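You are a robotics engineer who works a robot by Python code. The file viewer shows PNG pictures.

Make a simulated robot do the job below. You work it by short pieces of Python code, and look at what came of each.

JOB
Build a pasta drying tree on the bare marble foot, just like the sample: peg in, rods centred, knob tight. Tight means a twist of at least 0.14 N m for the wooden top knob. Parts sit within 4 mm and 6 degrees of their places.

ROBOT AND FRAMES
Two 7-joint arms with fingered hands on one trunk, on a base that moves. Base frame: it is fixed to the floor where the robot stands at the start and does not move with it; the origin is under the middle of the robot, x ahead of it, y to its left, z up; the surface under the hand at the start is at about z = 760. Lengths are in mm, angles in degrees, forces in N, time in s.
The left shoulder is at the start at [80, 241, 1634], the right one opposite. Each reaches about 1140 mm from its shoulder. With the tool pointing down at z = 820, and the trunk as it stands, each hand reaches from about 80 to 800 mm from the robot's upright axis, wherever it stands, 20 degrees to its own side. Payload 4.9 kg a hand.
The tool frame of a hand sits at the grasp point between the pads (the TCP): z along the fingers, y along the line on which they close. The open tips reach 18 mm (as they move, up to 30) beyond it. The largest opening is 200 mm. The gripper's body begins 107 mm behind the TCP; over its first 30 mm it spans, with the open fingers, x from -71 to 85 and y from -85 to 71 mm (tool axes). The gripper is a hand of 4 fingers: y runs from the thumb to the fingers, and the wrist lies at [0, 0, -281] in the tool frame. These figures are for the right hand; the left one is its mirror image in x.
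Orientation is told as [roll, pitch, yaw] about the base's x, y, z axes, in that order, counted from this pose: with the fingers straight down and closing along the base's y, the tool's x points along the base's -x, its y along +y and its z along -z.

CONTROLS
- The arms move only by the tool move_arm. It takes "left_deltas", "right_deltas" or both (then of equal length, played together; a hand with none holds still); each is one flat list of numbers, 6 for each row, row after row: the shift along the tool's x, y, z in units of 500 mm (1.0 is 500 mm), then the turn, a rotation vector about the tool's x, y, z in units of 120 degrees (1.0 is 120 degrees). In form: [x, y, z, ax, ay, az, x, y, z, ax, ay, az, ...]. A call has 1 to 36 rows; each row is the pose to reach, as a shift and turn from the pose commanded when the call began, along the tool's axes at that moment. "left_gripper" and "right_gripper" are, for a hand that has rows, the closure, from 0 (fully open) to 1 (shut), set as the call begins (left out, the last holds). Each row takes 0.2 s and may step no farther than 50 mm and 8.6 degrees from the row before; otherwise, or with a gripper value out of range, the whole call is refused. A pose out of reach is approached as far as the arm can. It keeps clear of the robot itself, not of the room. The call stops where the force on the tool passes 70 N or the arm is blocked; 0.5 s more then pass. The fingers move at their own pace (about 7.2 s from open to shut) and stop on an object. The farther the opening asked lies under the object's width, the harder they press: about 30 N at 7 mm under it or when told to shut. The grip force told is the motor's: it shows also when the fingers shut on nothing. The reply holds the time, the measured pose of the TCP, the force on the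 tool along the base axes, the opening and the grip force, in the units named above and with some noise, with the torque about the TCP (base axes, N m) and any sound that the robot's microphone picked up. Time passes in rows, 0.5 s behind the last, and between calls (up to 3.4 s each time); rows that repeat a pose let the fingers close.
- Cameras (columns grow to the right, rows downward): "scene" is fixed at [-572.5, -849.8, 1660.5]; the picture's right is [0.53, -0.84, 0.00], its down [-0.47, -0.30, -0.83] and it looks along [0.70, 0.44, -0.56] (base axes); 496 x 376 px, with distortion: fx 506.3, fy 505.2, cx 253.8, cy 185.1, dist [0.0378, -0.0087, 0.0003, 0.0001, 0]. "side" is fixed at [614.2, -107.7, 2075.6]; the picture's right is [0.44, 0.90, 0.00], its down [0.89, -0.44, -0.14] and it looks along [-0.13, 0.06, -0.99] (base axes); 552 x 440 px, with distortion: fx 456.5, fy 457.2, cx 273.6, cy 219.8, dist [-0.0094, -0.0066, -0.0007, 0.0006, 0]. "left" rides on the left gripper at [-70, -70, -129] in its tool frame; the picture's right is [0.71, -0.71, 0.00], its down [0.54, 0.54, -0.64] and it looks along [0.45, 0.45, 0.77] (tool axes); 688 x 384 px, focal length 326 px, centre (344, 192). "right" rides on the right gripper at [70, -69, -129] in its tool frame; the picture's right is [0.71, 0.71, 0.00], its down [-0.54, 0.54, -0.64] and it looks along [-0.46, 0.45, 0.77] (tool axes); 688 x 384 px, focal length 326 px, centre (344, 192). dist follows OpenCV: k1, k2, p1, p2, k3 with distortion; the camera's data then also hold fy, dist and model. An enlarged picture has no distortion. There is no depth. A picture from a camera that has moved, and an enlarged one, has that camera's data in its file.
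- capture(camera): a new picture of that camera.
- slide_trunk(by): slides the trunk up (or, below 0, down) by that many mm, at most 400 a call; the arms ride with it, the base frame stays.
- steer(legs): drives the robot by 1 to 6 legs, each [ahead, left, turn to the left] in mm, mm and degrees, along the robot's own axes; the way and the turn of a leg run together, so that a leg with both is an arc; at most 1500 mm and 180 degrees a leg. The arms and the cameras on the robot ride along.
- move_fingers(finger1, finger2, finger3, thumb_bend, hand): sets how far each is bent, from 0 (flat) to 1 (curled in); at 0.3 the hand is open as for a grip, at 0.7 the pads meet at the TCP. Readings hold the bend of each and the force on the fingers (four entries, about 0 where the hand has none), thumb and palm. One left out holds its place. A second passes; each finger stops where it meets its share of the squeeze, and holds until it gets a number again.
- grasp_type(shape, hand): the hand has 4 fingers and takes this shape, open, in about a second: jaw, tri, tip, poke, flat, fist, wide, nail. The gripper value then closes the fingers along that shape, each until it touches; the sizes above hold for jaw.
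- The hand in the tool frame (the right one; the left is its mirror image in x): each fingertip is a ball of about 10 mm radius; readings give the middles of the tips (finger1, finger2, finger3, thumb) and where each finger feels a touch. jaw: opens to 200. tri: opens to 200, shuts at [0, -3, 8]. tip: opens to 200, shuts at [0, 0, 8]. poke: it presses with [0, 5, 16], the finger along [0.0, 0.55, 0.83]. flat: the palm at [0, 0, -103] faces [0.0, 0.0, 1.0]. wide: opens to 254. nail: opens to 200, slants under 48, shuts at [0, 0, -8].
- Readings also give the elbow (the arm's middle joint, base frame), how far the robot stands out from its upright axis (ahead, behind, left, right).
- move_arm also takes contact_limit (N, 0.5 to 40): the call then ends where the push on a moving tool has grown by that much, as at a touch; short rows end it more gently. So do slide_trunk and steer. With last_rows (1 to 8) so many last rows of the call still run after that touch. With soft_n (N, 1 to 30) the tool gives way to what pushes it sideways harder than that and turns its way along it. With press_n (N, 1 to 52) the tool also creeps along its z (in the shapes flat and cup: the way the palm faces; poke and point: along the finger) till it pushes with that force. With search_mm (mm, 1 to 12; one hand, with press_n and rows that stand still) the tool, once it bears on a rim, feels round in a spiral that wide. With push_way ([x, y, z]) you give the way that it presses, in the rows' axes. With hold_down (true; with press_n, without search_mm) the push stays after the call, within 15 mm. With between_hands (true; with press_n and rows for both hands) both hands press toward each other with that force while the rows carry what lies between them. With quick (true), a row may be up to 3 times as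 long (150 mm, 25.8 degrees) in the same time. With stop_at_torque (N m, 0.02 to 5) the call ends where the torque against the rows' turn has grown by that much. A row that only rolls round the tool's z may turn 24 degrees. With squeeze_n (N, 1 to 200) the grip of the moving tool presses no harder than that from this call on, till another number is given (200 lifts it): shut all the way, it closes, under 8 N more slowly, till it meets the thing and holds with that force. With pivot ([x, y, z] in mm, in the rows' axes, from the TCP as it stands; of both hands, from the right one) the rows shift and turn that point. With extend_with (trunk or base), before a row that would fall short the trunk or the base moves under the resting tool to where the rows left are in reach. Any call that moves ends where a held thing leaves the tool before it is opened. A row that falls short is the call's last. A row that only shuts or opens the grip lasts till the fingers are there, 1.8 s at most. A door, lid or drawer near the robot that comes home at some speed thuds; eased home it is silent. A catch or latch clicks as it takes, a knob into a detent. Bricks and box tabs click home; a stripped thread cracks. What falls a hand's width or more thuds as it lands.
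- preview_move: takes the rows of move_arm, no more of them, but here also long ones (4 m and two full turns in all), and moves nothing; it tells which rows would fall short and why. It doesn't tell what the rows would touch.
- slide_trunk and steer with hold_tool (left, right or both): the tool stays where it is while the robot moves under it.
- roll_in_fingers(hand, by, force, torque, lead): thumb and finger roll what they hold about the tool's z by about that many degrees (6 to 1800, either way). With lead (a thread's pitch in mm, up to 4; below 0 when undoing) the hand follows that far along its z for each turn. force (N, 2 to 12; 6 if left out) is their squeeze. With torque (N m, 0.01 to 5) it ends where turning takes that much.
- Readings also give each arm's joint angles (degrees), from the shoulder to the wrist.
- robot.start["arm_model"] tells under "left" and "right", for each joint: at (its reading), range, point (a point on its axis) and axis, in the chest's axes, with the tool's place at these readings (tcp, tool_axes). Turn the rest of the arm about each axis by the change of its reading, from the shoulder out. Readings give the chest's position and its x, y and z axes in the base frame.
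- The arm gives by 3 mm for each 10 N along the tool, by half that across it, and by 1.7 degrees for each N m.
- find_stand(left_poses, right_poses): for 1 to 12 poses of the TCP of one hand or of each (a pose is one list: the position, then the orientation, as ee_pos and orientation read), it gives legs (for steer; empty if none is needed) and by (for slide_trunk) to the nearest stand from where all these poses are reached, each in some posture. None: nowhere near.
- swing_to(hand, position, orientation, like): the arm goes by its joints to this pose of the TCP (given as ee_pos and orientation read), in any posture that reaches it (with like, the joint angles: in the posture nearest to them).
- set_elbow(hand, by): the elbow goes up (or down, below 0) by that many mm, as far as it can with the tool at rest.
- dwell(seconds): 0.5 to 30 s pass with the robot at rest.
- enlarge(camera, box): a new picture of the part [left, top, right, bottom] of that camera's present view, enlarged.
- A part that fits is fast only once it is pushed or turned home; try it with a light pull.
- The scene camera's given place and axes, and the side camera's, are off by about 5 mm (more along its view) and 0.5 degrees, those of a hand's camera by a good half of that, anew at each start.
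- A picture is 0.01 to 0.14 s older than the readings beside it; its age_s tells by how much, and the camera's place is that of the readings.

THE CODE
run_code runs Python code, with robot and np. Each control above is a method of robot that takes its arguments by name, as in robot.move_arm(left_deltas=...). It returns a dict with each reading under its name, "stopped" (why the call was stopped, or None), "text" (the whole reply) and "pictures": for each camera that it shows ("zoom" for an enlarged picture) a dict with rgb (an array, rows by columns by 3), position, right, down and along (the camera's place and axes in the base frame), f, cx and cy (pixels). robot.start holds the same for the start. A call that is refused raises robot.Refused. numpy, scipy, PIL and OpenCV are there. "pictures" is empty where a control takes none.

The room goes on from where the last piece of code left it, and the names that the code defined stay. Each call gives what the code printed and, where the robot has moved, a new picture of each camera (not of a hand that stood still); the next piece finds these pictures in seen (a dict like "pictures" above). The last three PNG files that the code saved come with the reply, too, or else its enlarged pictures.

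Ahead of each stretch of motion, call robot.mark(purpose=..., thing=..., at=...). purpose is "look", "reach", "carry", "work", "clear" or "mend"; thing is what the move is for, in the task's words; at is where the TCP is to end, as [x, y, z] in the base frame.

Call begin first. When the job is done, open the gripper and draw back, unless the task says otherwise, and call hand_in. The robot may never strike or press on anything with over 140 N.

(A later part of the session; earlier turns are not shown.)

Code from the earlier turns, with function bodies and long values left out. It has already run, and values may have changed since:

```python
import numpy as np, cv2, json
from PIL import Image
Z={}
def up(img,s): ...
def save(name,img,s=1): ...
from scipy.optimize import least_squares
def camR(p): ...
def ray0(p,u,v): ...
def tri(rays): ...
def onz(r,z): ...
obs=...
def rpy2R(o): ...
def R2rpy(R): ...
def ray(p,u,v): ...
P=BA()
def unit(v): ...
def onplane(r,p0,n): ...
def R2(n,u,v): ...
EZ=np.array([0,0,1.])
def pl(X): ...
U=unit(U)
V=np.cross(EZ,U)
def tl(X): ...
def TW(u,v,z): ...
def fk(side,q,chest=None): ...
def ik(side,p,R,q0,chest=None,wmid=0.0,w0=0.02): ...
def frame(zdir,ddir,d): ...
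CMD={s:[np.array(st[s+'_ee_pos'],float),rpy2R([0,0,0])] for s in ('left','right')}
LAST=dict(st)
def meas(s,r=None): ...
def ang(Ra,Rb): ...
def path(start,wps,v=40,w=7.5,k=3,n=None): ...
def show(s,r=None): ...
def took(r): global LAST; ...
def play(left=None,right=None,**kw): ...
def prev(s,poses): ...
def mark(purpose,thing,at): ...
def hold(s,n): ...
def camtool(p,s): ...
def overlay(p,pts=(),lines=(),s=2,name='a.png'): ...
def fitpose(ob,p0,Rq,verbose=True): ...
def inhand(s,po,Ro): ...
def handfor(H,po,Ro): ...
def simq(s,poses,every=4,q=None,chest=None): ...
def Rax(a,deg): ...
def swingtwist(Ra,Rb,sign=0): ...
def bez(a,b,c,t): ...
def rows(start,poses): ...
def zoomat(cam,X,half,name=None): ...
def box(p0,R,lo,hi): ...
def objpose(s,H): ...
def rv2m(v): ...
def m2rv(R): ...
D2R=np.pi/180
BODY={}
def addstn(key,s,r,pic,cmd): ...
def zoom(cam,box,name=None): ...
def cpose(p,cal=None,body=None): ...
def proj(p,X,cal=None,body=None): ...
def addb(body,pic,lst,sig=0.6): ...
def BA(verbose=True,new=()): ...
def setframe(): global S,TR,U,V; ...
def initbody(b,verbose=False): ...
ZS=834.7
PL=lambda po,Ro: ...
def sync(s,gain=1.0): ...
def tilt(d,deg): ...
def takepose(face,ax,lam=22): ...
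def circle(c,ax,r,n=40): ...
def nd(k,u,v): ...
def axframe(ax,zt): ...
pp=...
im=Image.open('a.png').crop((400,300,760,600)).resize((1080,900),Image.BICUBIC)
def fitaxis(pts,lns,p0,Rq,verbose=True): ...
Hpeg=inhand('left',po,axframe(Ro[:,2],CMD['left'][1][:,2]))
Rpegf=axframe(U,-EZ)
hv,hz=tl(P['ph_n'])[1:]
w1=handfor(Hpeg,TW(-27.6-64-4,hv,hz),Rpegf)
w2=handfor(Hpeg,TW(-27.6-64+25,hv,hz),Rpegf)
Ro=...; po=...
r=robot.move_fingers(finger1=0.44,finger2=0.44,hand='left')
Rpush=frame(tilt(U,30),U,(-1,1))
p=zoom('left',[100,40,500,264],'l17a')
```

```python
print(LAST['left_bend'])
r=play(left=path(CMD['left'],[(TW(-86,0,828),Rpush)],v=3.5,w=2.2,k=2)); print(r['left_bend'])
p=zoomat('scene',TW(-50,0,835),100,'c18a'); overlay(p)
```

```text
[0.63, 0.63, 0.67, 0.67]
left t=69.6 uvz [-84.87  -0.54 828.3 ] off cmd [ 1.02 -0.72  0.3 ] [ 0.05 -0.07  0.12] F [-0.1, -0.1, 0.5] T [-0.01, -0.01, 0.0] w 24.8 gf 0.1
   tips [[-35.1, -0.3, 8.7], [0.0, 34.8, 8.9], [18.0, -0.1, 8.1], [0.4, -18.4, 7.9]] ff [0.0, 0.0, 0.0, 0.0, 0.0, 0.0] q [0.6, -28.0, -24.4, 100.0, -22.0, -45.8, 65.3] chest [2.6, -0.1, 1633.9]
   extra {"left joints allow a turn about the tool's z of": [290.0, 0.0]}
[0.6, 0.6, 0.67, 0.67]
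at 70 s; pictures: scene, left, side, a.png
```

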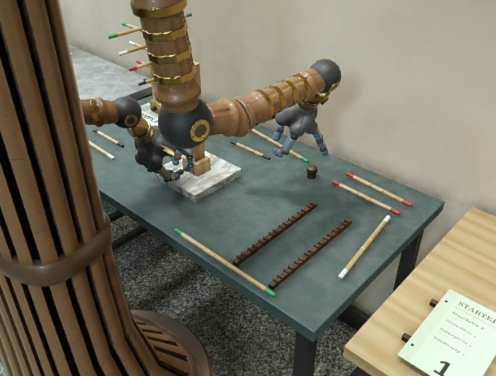

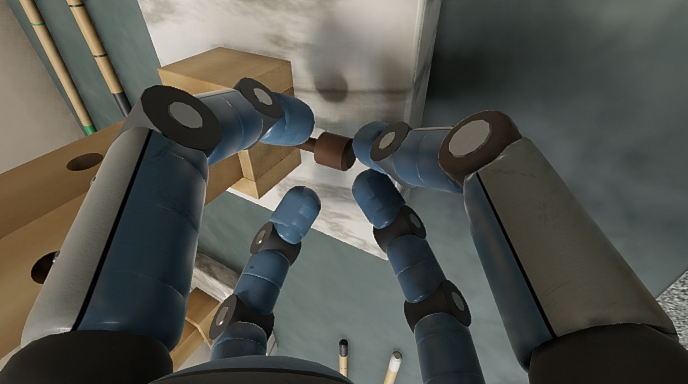

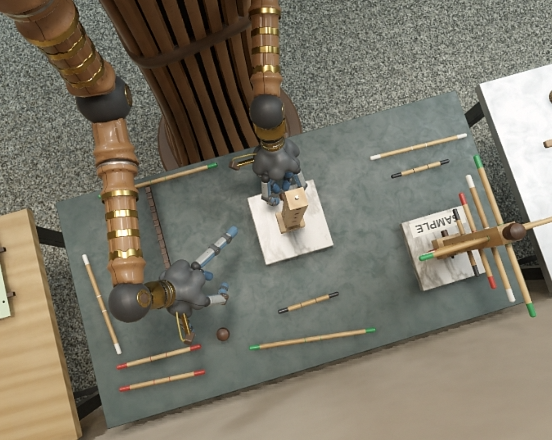

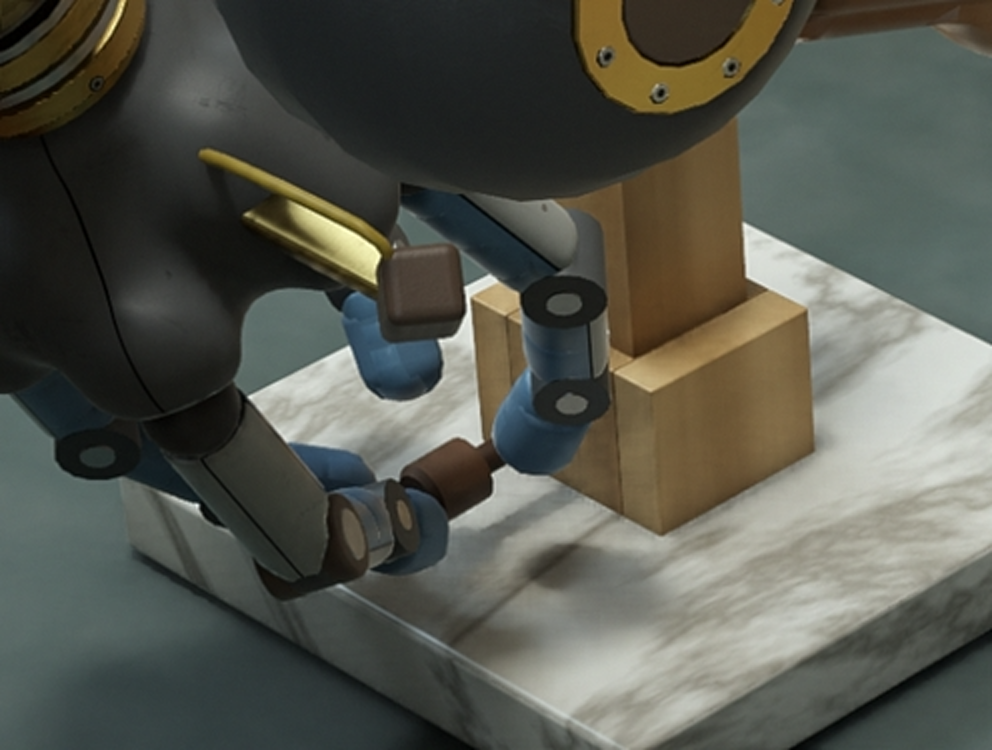

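```python
Rpush=frame(tilt(U,36),U,(-1,1)); rear=np.array([9,-9,8.])
def pushpose(u): return TW(u,0,815)-Rpush@rear,Rpush
mark('work','peg',pushpose(-51.8)[0])
r=play(left=path(CMD['left'],[pushpose(-88)],k=1,n=6),squeeze_n=20)
s_=-r['left_fingertips'][0][0]
if s_>52:
    r=play(left=path(CMD['left'],[pushpose(-46)],v=3,k=2),contact_limit=8)
    print(tl(meas('left')[0]+Rpush@rear))
p=zoomat('scene',TW(-30,0,835),100,'c19a'); overlay(p,[TW(-45.6,0,815)])
p=zoom('left',[150,40,500,236],'l19a'); overlay(p,[TW(-45.6,0,815),P['sock_nr'],P['sock_nrb']],name='b.png')
```

```text
left t=71.3 uvz [-82.51   1.68 828.8 ] off cmd [ 0.18  1.68 -0.15] [ 0.06 -0.19  0.3 ] F [-0.2, 0.0, 0.9] T [0.0, -0.01, -0.01] w 58.6 gf 0.1
   tips [[-71.3, -0.2, 8.7], [0.2, 70.2, 8.8], [18.0, -0.1, 8.1], [0.4, -18.4, 7.9]] ff [0.1, 0.0, 0.0, 0.1, 0.1, 0.0] q [-1.0, -29.4, -23.3, 98.5, -27.4, -37.5, 70.3] chest [2.3, -0.3, 1634.0]
   extra {"left joints allow a turn about the tool's z of": [300.0, 0.0]}
left t=74.8 uvz [-43.92   0.19 827.9 ] off cmd [-3.44  0.77 -1.05] [0.27 0.25 0.07] F [-5.9, 1.4, 1.1] T [0.03, 0.1, 0.01] w 61.7 gf 3.6
   tips [[-74.0, 1.0, 9.1], [0.0, 73.9, 7.7], [19.4, 0.0, 9.3], [0.8, -18.6, 8.7]] ff [0.0, 0.0, 3.3, 0.1, 3.4, 0.0] q [-0.2, -24.6, -24.6, 96.0, -25.4, -39.9, 69.8] chest [1.5, -2.0, 1632.9]
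   extra {'left_touch': [None, None, [11.8, -1.4, 12.2], [1.0, -11.8, 12.1]], "left joints allow a turn about the tool's z of": [290.0, -10.0]}
[-49.52   0.19 813.95]
at 75 s; pictures: scene, left, side, a.png, b.png
```

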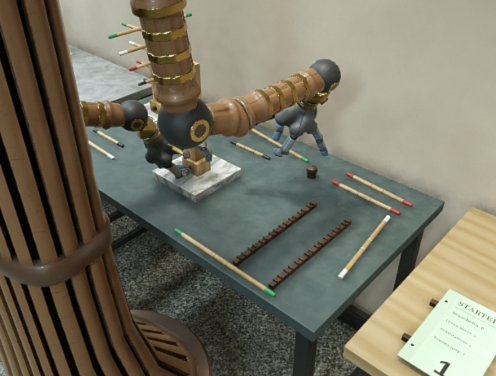

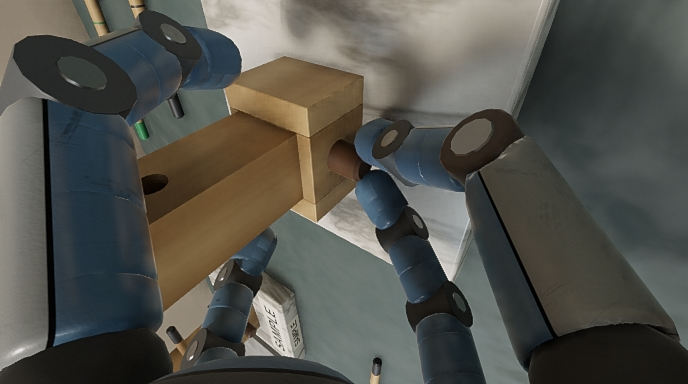

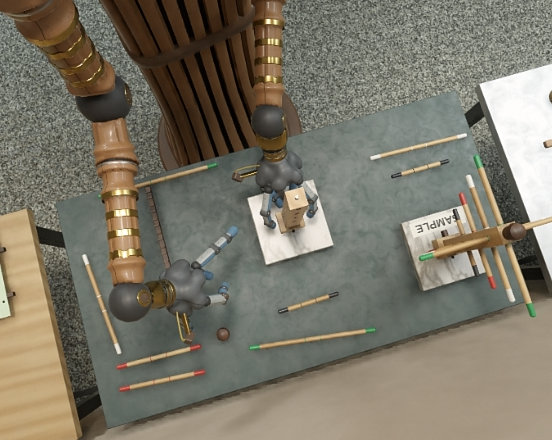

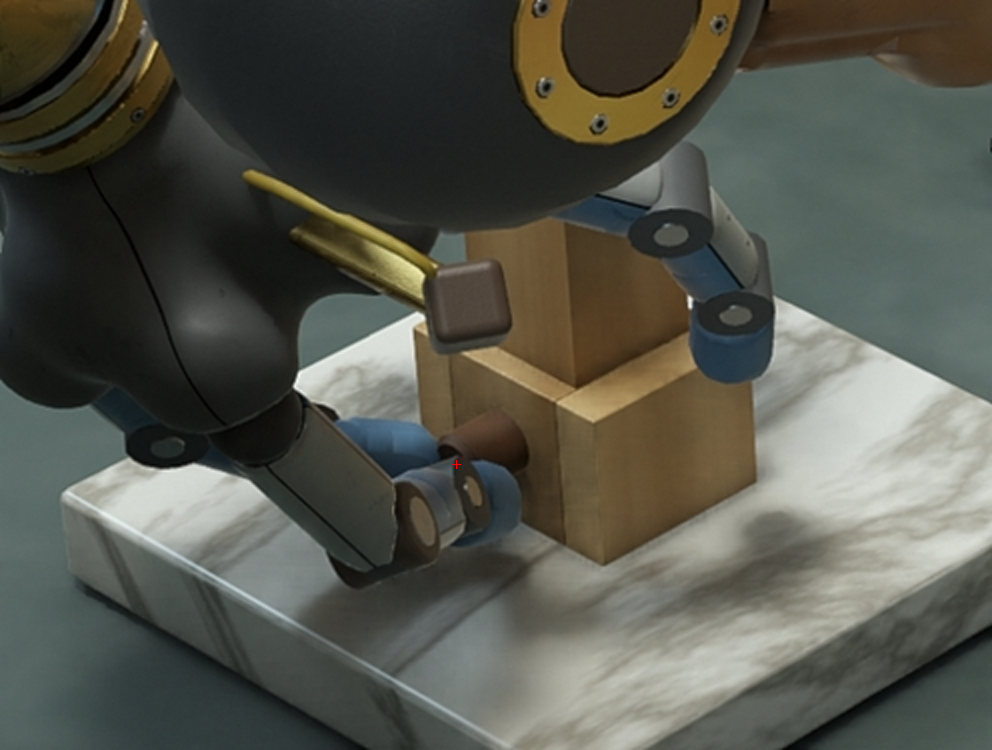

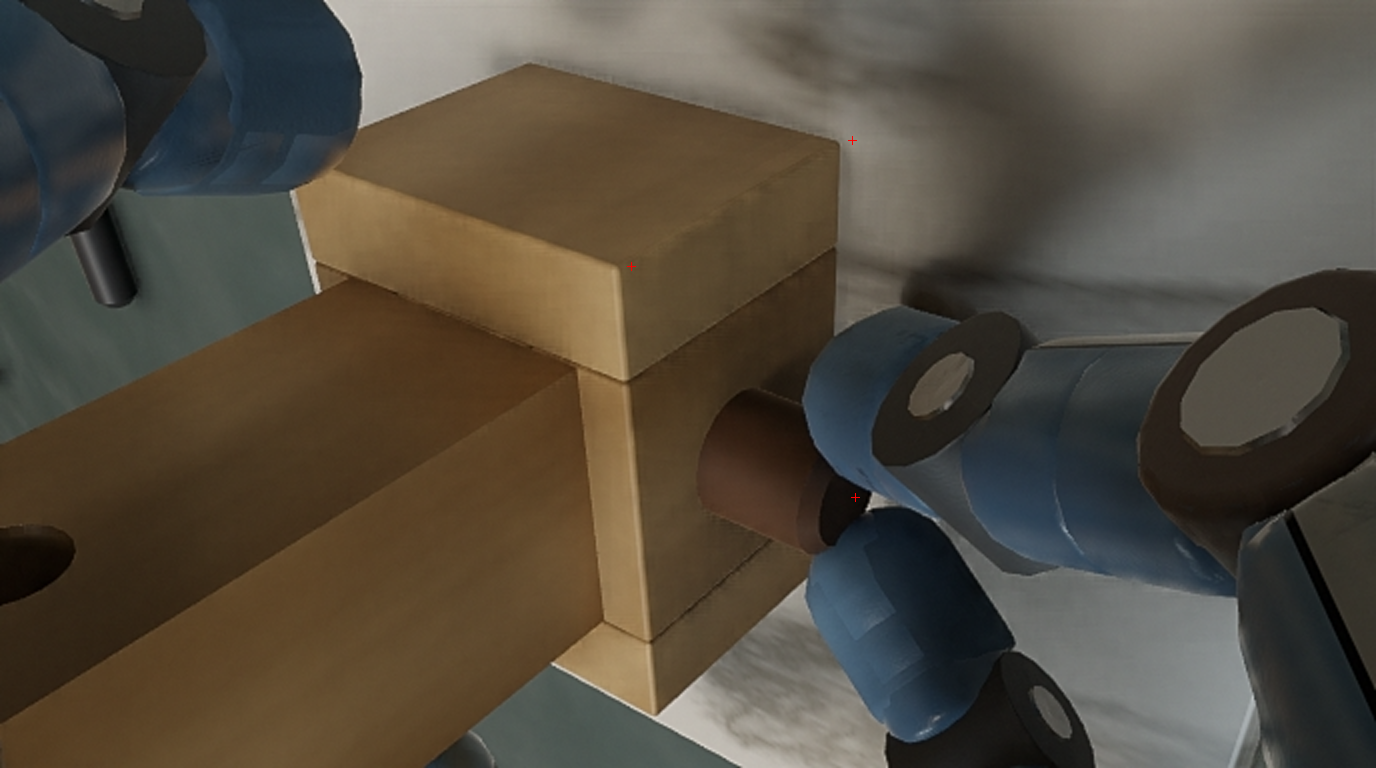

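```python
rodpx={'bL':(('s_rodsL',325,763),('s_rodsL',782,636)),'wL':(('s_rodsL',159,620),('s_rodsL',919,434)),
'bF':(('s_rodsF',280,383),('s_rodsF',725,247)),'gF':(('s_rodsF',67,650),('s_rodsF',1001,513)),
'gN':(('s1',158,258),('s1',816,84)),'wR':(('s_peg',30,491),('s_hand',654,366)),
'r1':(('s_hand',633,457),('s_post',523,670)),'r2':(('s_hand',651,607),('s_post',552,857))}
ZT=759.7
ROD={k:tuple(onz(R2(*e),ZT+6) for e in v) for k,v in rodpx.items()}
LEN={'b':180,'r':240,'w':300,'g':360}
def rodpose(k,front):
    a,b=ROD[k]; ax=unit(b-a); ax*=np.sign(ax@front); return (a+b)/2,axframe(ax,-EZ)
ro,Rro=rodpose('bL',-V)
Rg=frame(-EZ,Rro[:,2],(-1,1)); pg=ro-68*Rro[:,2]; pg[2]=ZT+19
p0,Rs=CMD['left']; Rt,sw,tw=swingtwist(Rs,Rg); print(sw,tw)
p1=p0-55*U+[0,0,25]; ph=pg+[0,0,22]
l=path(CMD['left'],[(p1,Rs,16)]+[(bez(p1,TW(-130,300,900),ph,t),Rt(np.clip((t-.08)/.8,0,1))) for t in np.linspace(0,1,13)[1:]],k=3,w=7,v=34)
def handpts(s,sop=30):
    """rough hull of the hand in the tool frame, as (point, radius)"""
    out=[]
    for a in ([1,0],[0,1],[-1,0],[0,-1]):
        ch=np.array([[sop+2,8],[sop+23-(sop-20)*.12,-13],[65+(sop-20)*.5,-51],[60,-106]])
        for i in range(3):
            for t in (0,.33,.66): r_,z=ch[i]*(1-t)+ch[i+1]*t; out.append([a[0]*r_,a[1]*r_,z,(11,15,17)[i] if t==0 else 12])
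    for th in np.arange(0,360,22.5): out.append([50*np.cos(th*D2R),50*np.sin(th*D2R),-130,27])
    out+=[[0,0,-160,50],[0,0,-215,35],[0,0,-281,48],[70*(1 if s=='right' else -1),-70,-133,17]]
    return np.array(out,float)
def segd(X,a,b):
    t=np.clip((X-a)@(b-a)/((b-a)@(b-a)),0,1); return np.linalg.norm(X-a-t[:,None]*(b-a),axis=1)
def boxd(X,lo,hi): T=tl(X); return np.linalg.norm(np.maximum(np.maximum(np.array(lo)-T,T-np.array(hi)),0),axis=1)
HOLES=[(c,dirn,60+64*i+(32 if dirn=='U' else 0)) for i,c in enumerate('brwg') for dirn in 'VU']
DONE=[]
def clearance(s,poses,sop=30,held=None,skip=()):
    Hp=handpts(s,sop)
    if held is not None:
        H,L=held; Hp=np.vstack([Hp,[[*(H[0]+H[1][:,2]*t),6] for t in np.linspace(-L/2+6,L/2-6,30)]])
    out={}
    for i,(p,R) in enumerate(poses):
        X=p+Hp[:,:3]@R.T; r=Hp[:,3]
        d={'post':boxd(X,(-20,-20,790),(20,20,1155)),'socket':boxd(X,(-46,-35,790),(28,35,835)),'marble':boxd(X,(-100,-100,700),(100,100,790)),'table':X[:,2]-ZT,'wall':478-tl(X)[:,0],'column':tl(X)[:,0]+425,
           'spost':boxd(X,(175,381,700),(215,421,1185)),'smarble':boxd(X,(95,301,700),(295,501,790))}
        for nm,(u0,v0),lst in (('srods',(195,401),HOLES),('rods',(0,0),DONE)):
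            if lst: d[nm]=np.min([segd(X,TW(u0,v0,ZS+h)-LEN[c]/2*(U if dn_=='U' else V),TW(u0,v0,ZS+h)+LEN[c]/2*(U if dn_=='U' else V))-6 for c,dn_,h in lst],0)
        for k,v in d.items():
            m=(v-r).min()
            if k not in out or m<out[k][0]: out[k]=(round(float(m)),i)
    print('clear',{k:v for k,v in out.items() if v[0]<80 and k not in skip}); return out
c=clearance('left',l[4:],45); t=robot.preview_move(left_deltas=rows(CMD['left'],l))['text']; print(len(l),t)
if t.startswith('every') and min(v[0] for v in c.values())>5:
    mark('reach','black rod',pg)
    r=play(left=l,left_gripper=0.8,squeeze_n=12)
    RP=lambda o,R,L:[o+R[:,2]*s for s in (-L/2,-L/2+30,-22,22,L/2-30,L/2)]
    p=zoom('left',[120,20,520,244],'l20a'); overlay(p,RP(ro,Rro,180))
```

```text
36.000000000000014 90.49161749738577
clear {'post': (26, 0), 'socket': (20, 0), 'marble': (25, 0), 'table': (22, 19), 'srods': (41, 16)}
24 every row is in reach
left fingertips at the last pose, as now bent (base frame): [[453.0, 463.0, 793.0], [557.0, 444.0, 793.0], [530.0, 517.0, 792.0], [503.0, 521.0, 792.0]]
left t=80.8 uvz [-45.75 487.28 801.3 ] off cmd [-0.39  0.82  0.6 ] [-0.3  -0.09  0.28] F [-0.5, 0.1, 0.1] T [0.0, 0.0, 0.02] w 39.1 gf 0.0
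   tips [[-29.8, -0.8, 8.0], [-0.2, 29.4, 7.3], [30.7, -0.5, 8.0], [0.1, -30.4, 7.2]] ff [0.1, 0.0, 0.0, 0.0, 0.0, 0.0] q [-92.3, -28.4, 88.1, 71.5, 30.1, -72.6, -60.0] chest [3.7, 1.5, 1633.3]
   extra {"left joints allow a turn about the tool's z of": [130.0, -250.0]}
at 81 s; pictures: scene, left, side, a.png
```

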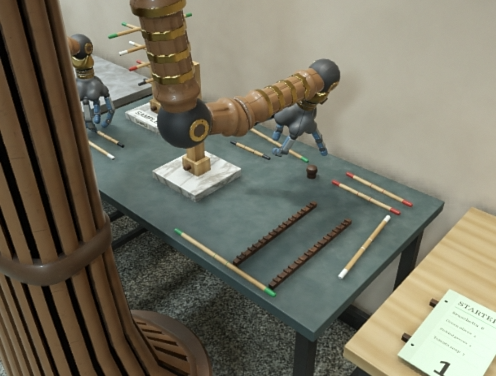

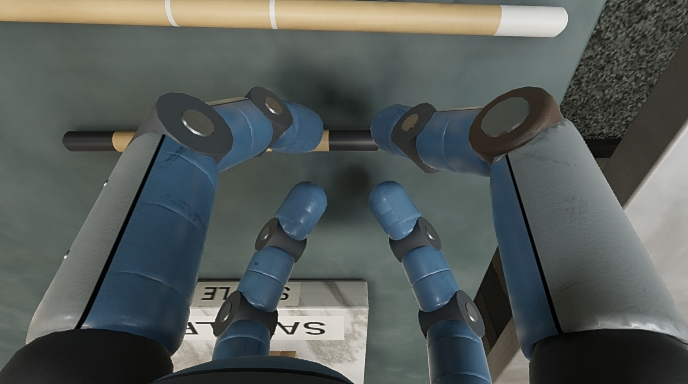

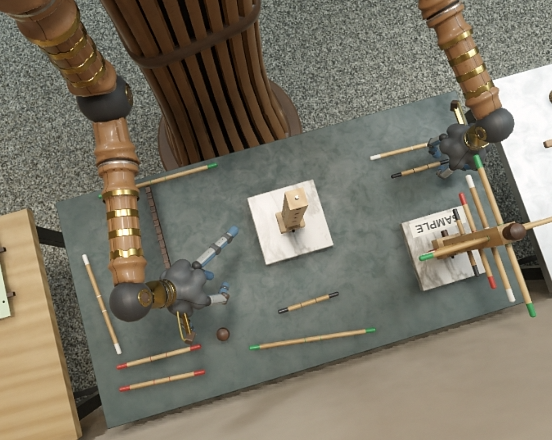

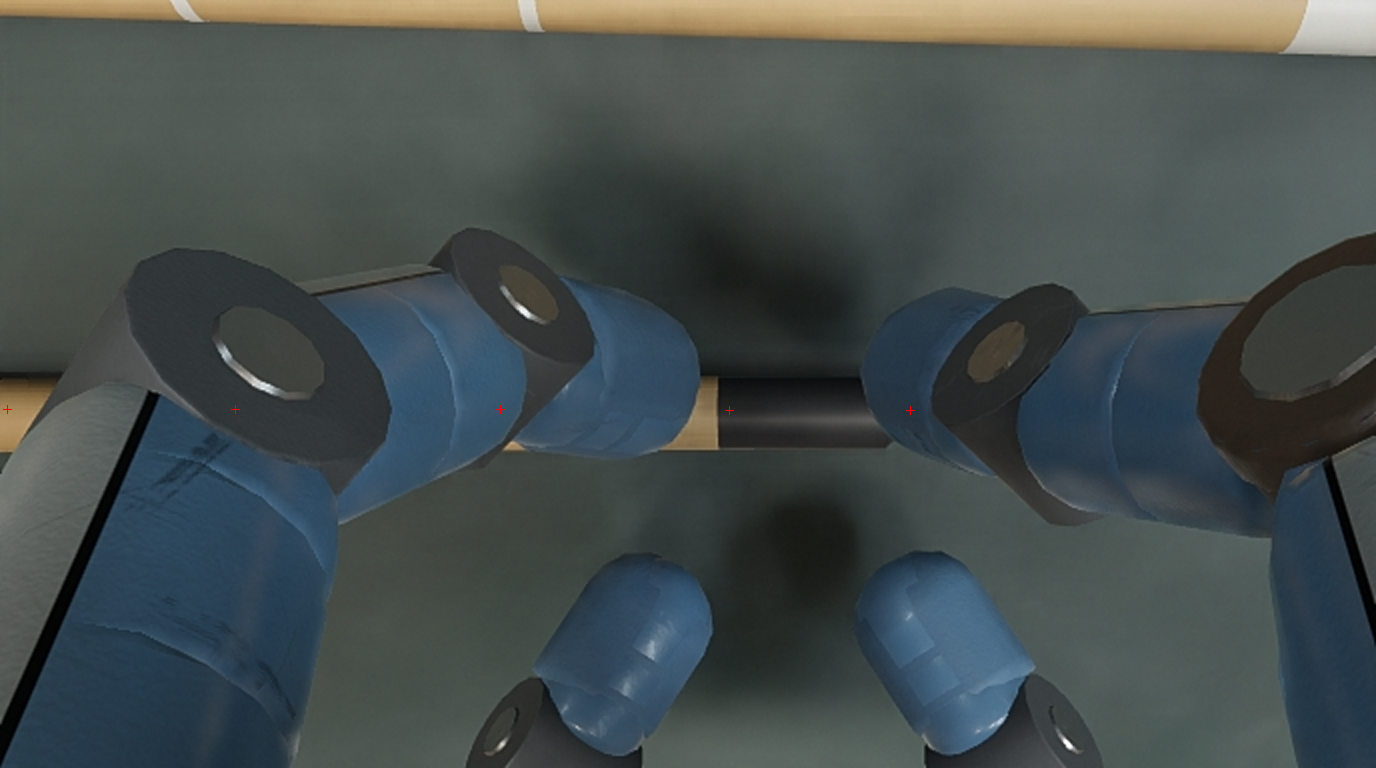

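```python
sync('left')
pg=CMD['left'][0]+0.5*U-1*V; pg[2]=ZT+17
r=play(left=path(CMD['left'],[(pg,Rg)],v=5,k=2),left_gripper=0.86,contact_limit=3)
r=play(left=hold('left',6),left_gripper=0.97,squeeze_n=10,press_n=4)
p=zoom('left',[220,90,480,235],'l21a'); overlay(p)
p=zoomat('side',pg-40*V,120,'s21a'); overlay(p,RP(ro,Rro,180),name='b.png')
```

```text
STOPPED: stopped in row 7 (left hand): the force on the tool changed by as much as was asked; the commanded pose now lies on the row's line, as far along as the tool got
left t=82.8 uvz [-43.95 487.48 779.5 ] off cmd [1.47 0.97 2.8 ] [-0.28  0.05  0.28] F [0.3, 0.2, 0.5] T [-0.02, 0.04, -0.02] w 28.5 gf 0.1
   tips [[-23.6, -0.6, 8.7], [-0.1, 22.9, 7.6], [24.2, 0.3, 8.2], [0.6, -24.1, 7.8]] ff [1.0, 0.0, 0.0, 0.0, 0.2, 0.0] q [-95.4, -28.5, 89.1, 66.9, 30.8, -69.3, -60.2] chest [3.8, 1.5, 1633.3]
   extra {'left_touch': [[-22.1, -3.0, 19.8], None, None, None], "left joints allow a turn about the tool's z of": [130.0, -240.0], 'stopped in row 7 (left hand)': "the force on the tool changed by as much as was asked; the commanded pose now lies on the row's line, as far along as the tool got"}
   (resynced)
left t=85.0 uvz [-44.25 487.43 779.5 ] off cmd [-0.3  0.   0. ] [-0.3  -0.09  0.28] F [0.1, -1.2, 2.3] T [0.03, -0.01, -0.02] w 20.5 gf 4.9
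   tips [[-15.5, -0.8, 5.2], [1.5, 15.6, 6.0], [16.4, 0.3, 7.0], [-0.4, -17.2, 5.8]] ff [3.8, 3.5, 4.1, 0.0, 3.6, 0.0] q [-95.3, -28.5, 89.1, 67.0, 30.8, -69.2, -60.3] chest [3.5, 1.2, 1633.3]
   extra {'left_mean force': [0.28, -0.08, 4.44], 'left_touch': [[-11.5, 3.7, 10.2], [-4.3, 10.7, 10.5], [10.3, -4.9, 9.1], [4.6, -11.7, 9.9]], 'right_mean force': [0.25, -0.12, 0.06], "left joints allow a turn about the tool's z of": [130.0, -240.0]}
   (resynced)
at 85 s; pictures: scene, left, side, a.png, b.png
```

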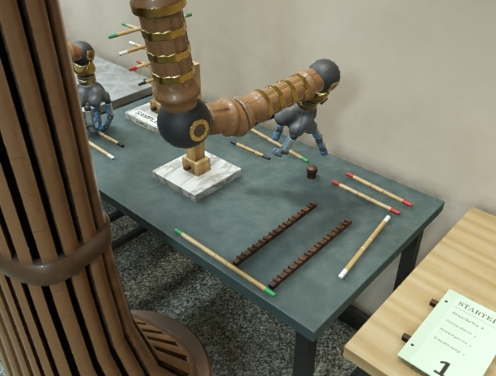

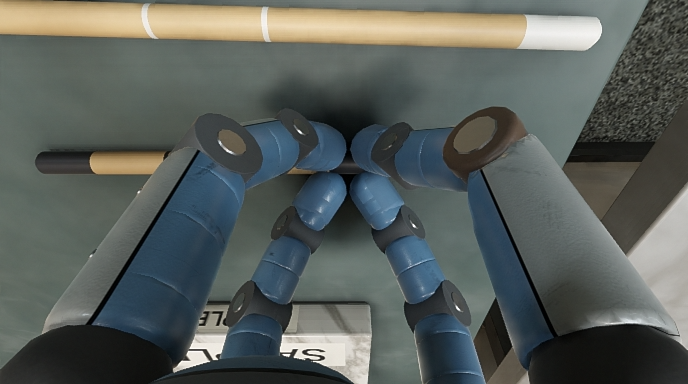

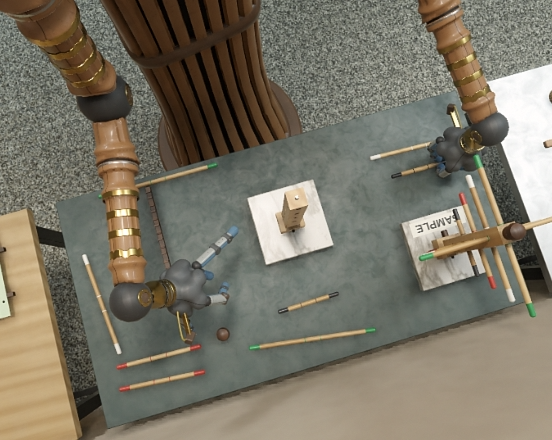

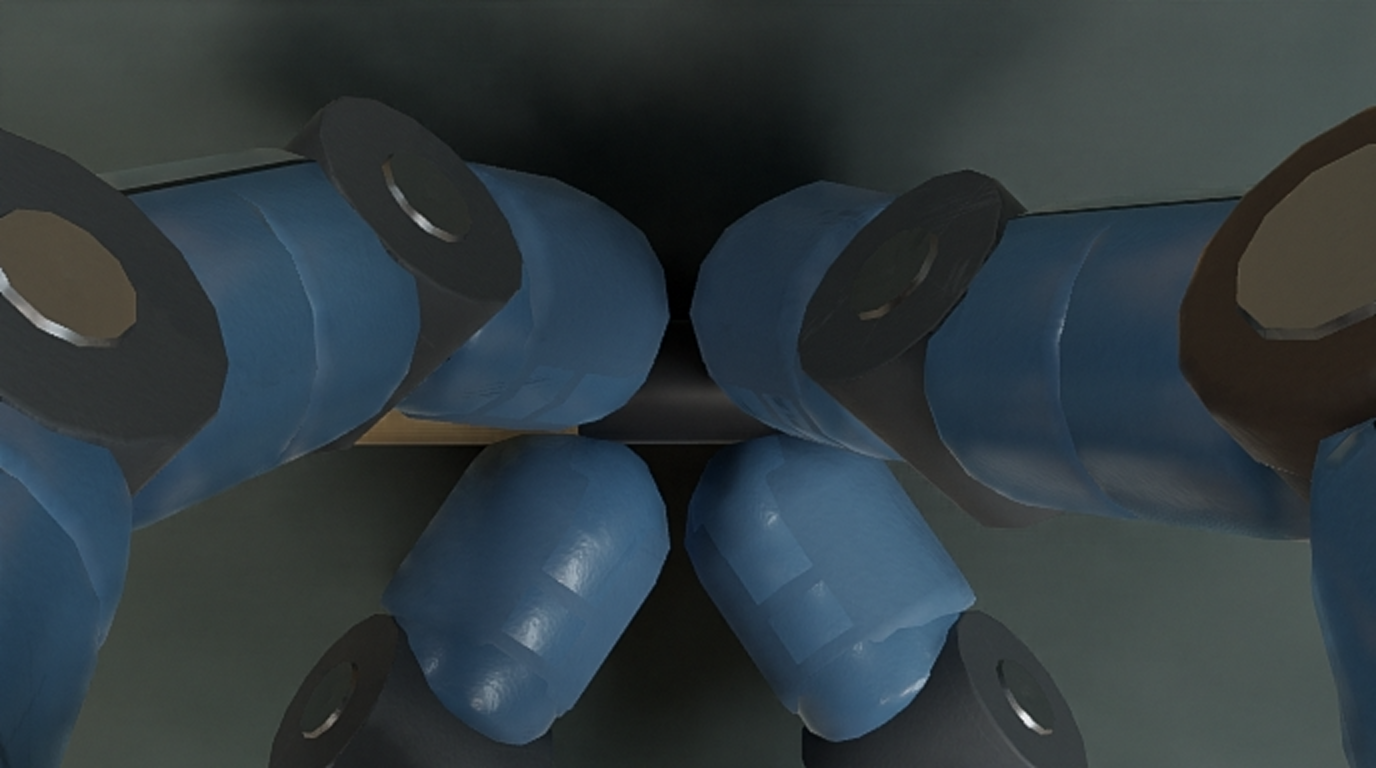

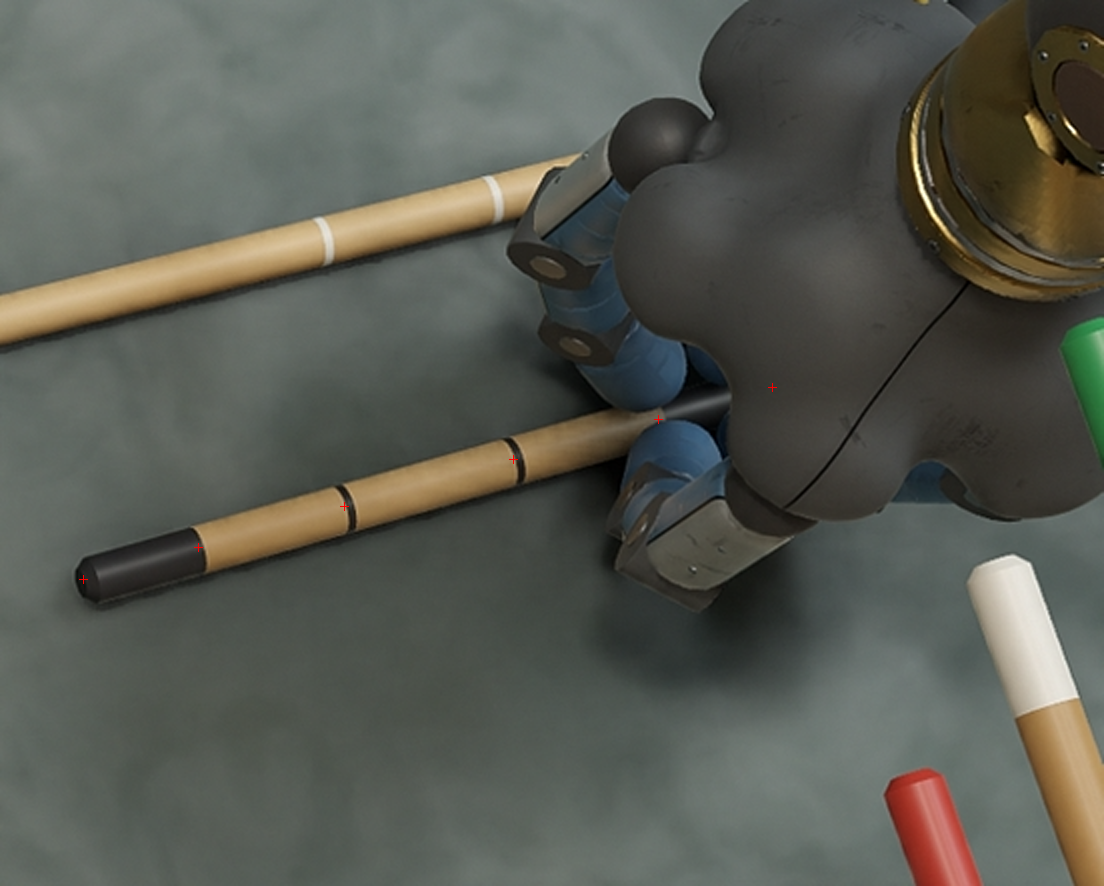

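```python
mark('carry','black rod',TW(0,70,908))
p0=CMD['left'][0].copy()
r=play(left=path(CMD['left'],[(p0+[0,0,14],Rg)],v=5,k=1))
p=zoom('left',[20,60,480,317],'l22a'); overlay(p,RP(ro+[0,0,14],Rro,180))
p=zoomat('scene',ro+[0,0,10],120,'c22a'); overlay(p,RP(ro+[0,0,14],Rro,180),name='b.png')
```

```text
left t=86.1 uvz [-44.28 485.8  790.7 ] off cmd [-0.3 -1.6 -2.8] [-0.3  -0.09  0.28] F [-0.1, 1.2, -1.2] T [0.04, -0.03, -0.01] w 18.6 gf 9.4
   tips [[-14.8, -3.1, 5.4], [2.0, 14.4, 5.6], [14.6, 1.9, 6.3], [0.1, -14.6, 6.0]] ff [6.2, 6.4, 6.3, 0.1, 5.0, 0.0] q [-93.6, -28.6, 88.2, 69.5, 30.5, -71.0, -59.8] chest [3.8, 1.6, 1633.3]
   extra {'left_touch': [[-9.9, 2.1, 14.5], [-0.4, 9.7, 11.9], [8.8, 0.2, 13.8], [4.4, -12.2, 14.1]], "left joints allow a turn about the tool's z of": [130.0, -240.0]}
at 86 s; pictures: scene, left, side, a.png, b.png
```

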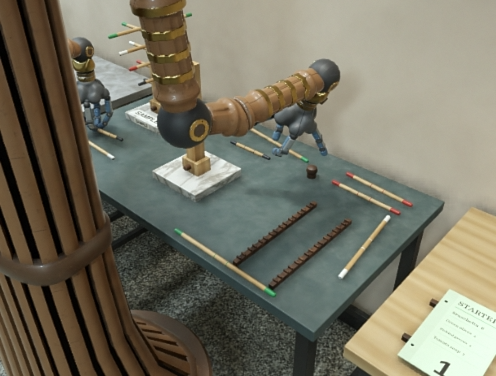

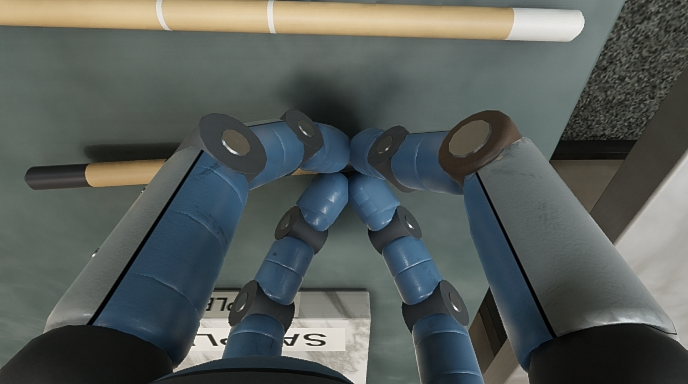

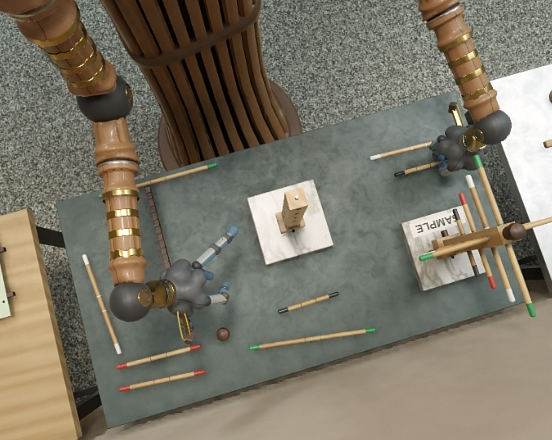

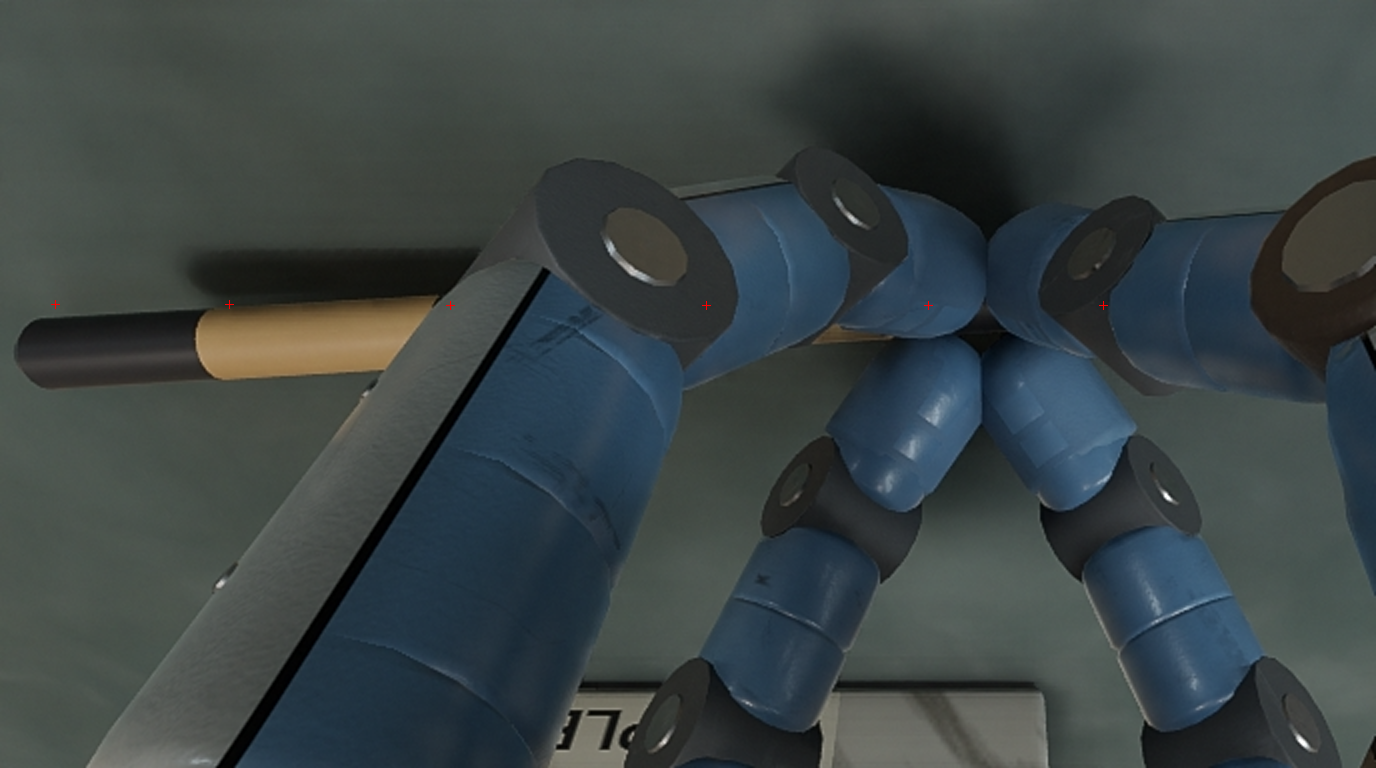

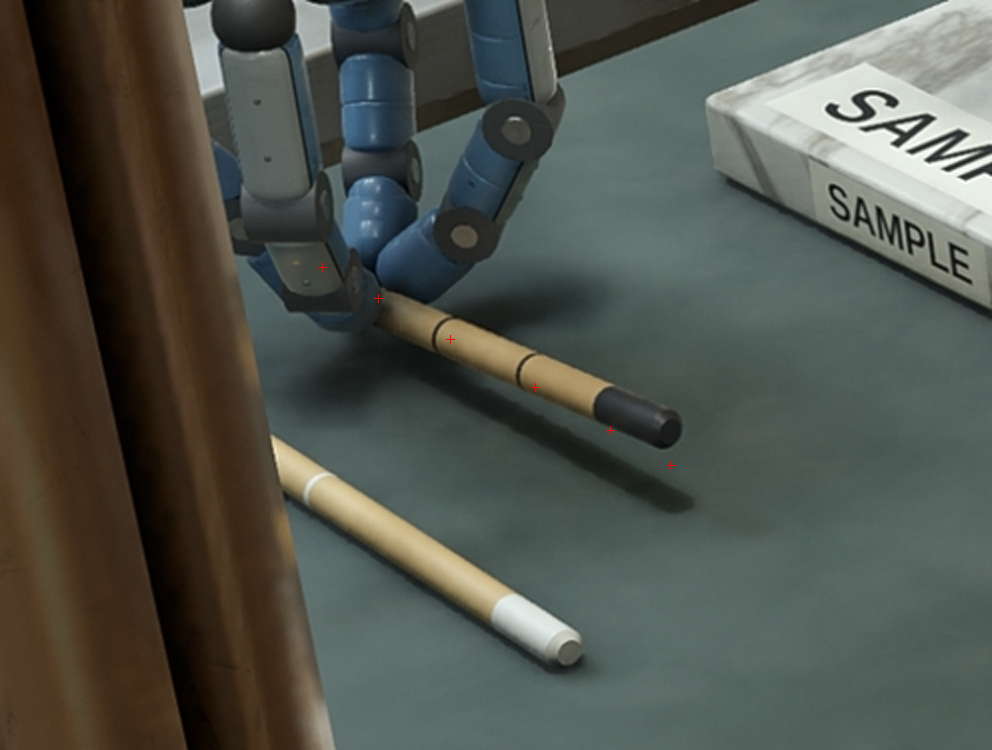

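```python
o,R=fitaxis([('c22a',90,(671,431)),('c22a',60,(604,401)),('c22a',22,(528,370)),('c22a',-22,(445,333)),('l22a',60,(214,344))],[('l22a',(50,352)),('l22a',(400,333.5))],ro+[0,0,10],Rro)
pb,Rb=BODY[Z['l22a']['stn']]
for s in (90,0,-70,-90): X=o+s*R[:,2]; print(s,tl(X),Rb.T@(X-pb))
p=zoomat('scene',o-50*R[:,2],60,'c23a'); overlay(p,RP(o,R,180))
p=zoom('left',[20,60,480,317],'l23a'); overlay(p,RP(o,R,180),name='b.png')
```

```text
res [-0.8 -1.5  1.8  0.2  1.5 -0.8 -0.3 -1.   0.2 -0.9  0.2 -1.4]
90 [-44.18 330.31 790.4 ] [-110.36  111.3     2.41]
0 [-45.75 420.06 783.88] [-48.26  46.44   8.49]
-70 [-46.97 489.87 778.8 ] [ 0.04 -4.   13.22]
-90 [-47.32 509.81 777.35] [ 13.84 -18.42  14.57]
at 86 s; pictures: a.png, b.png
```

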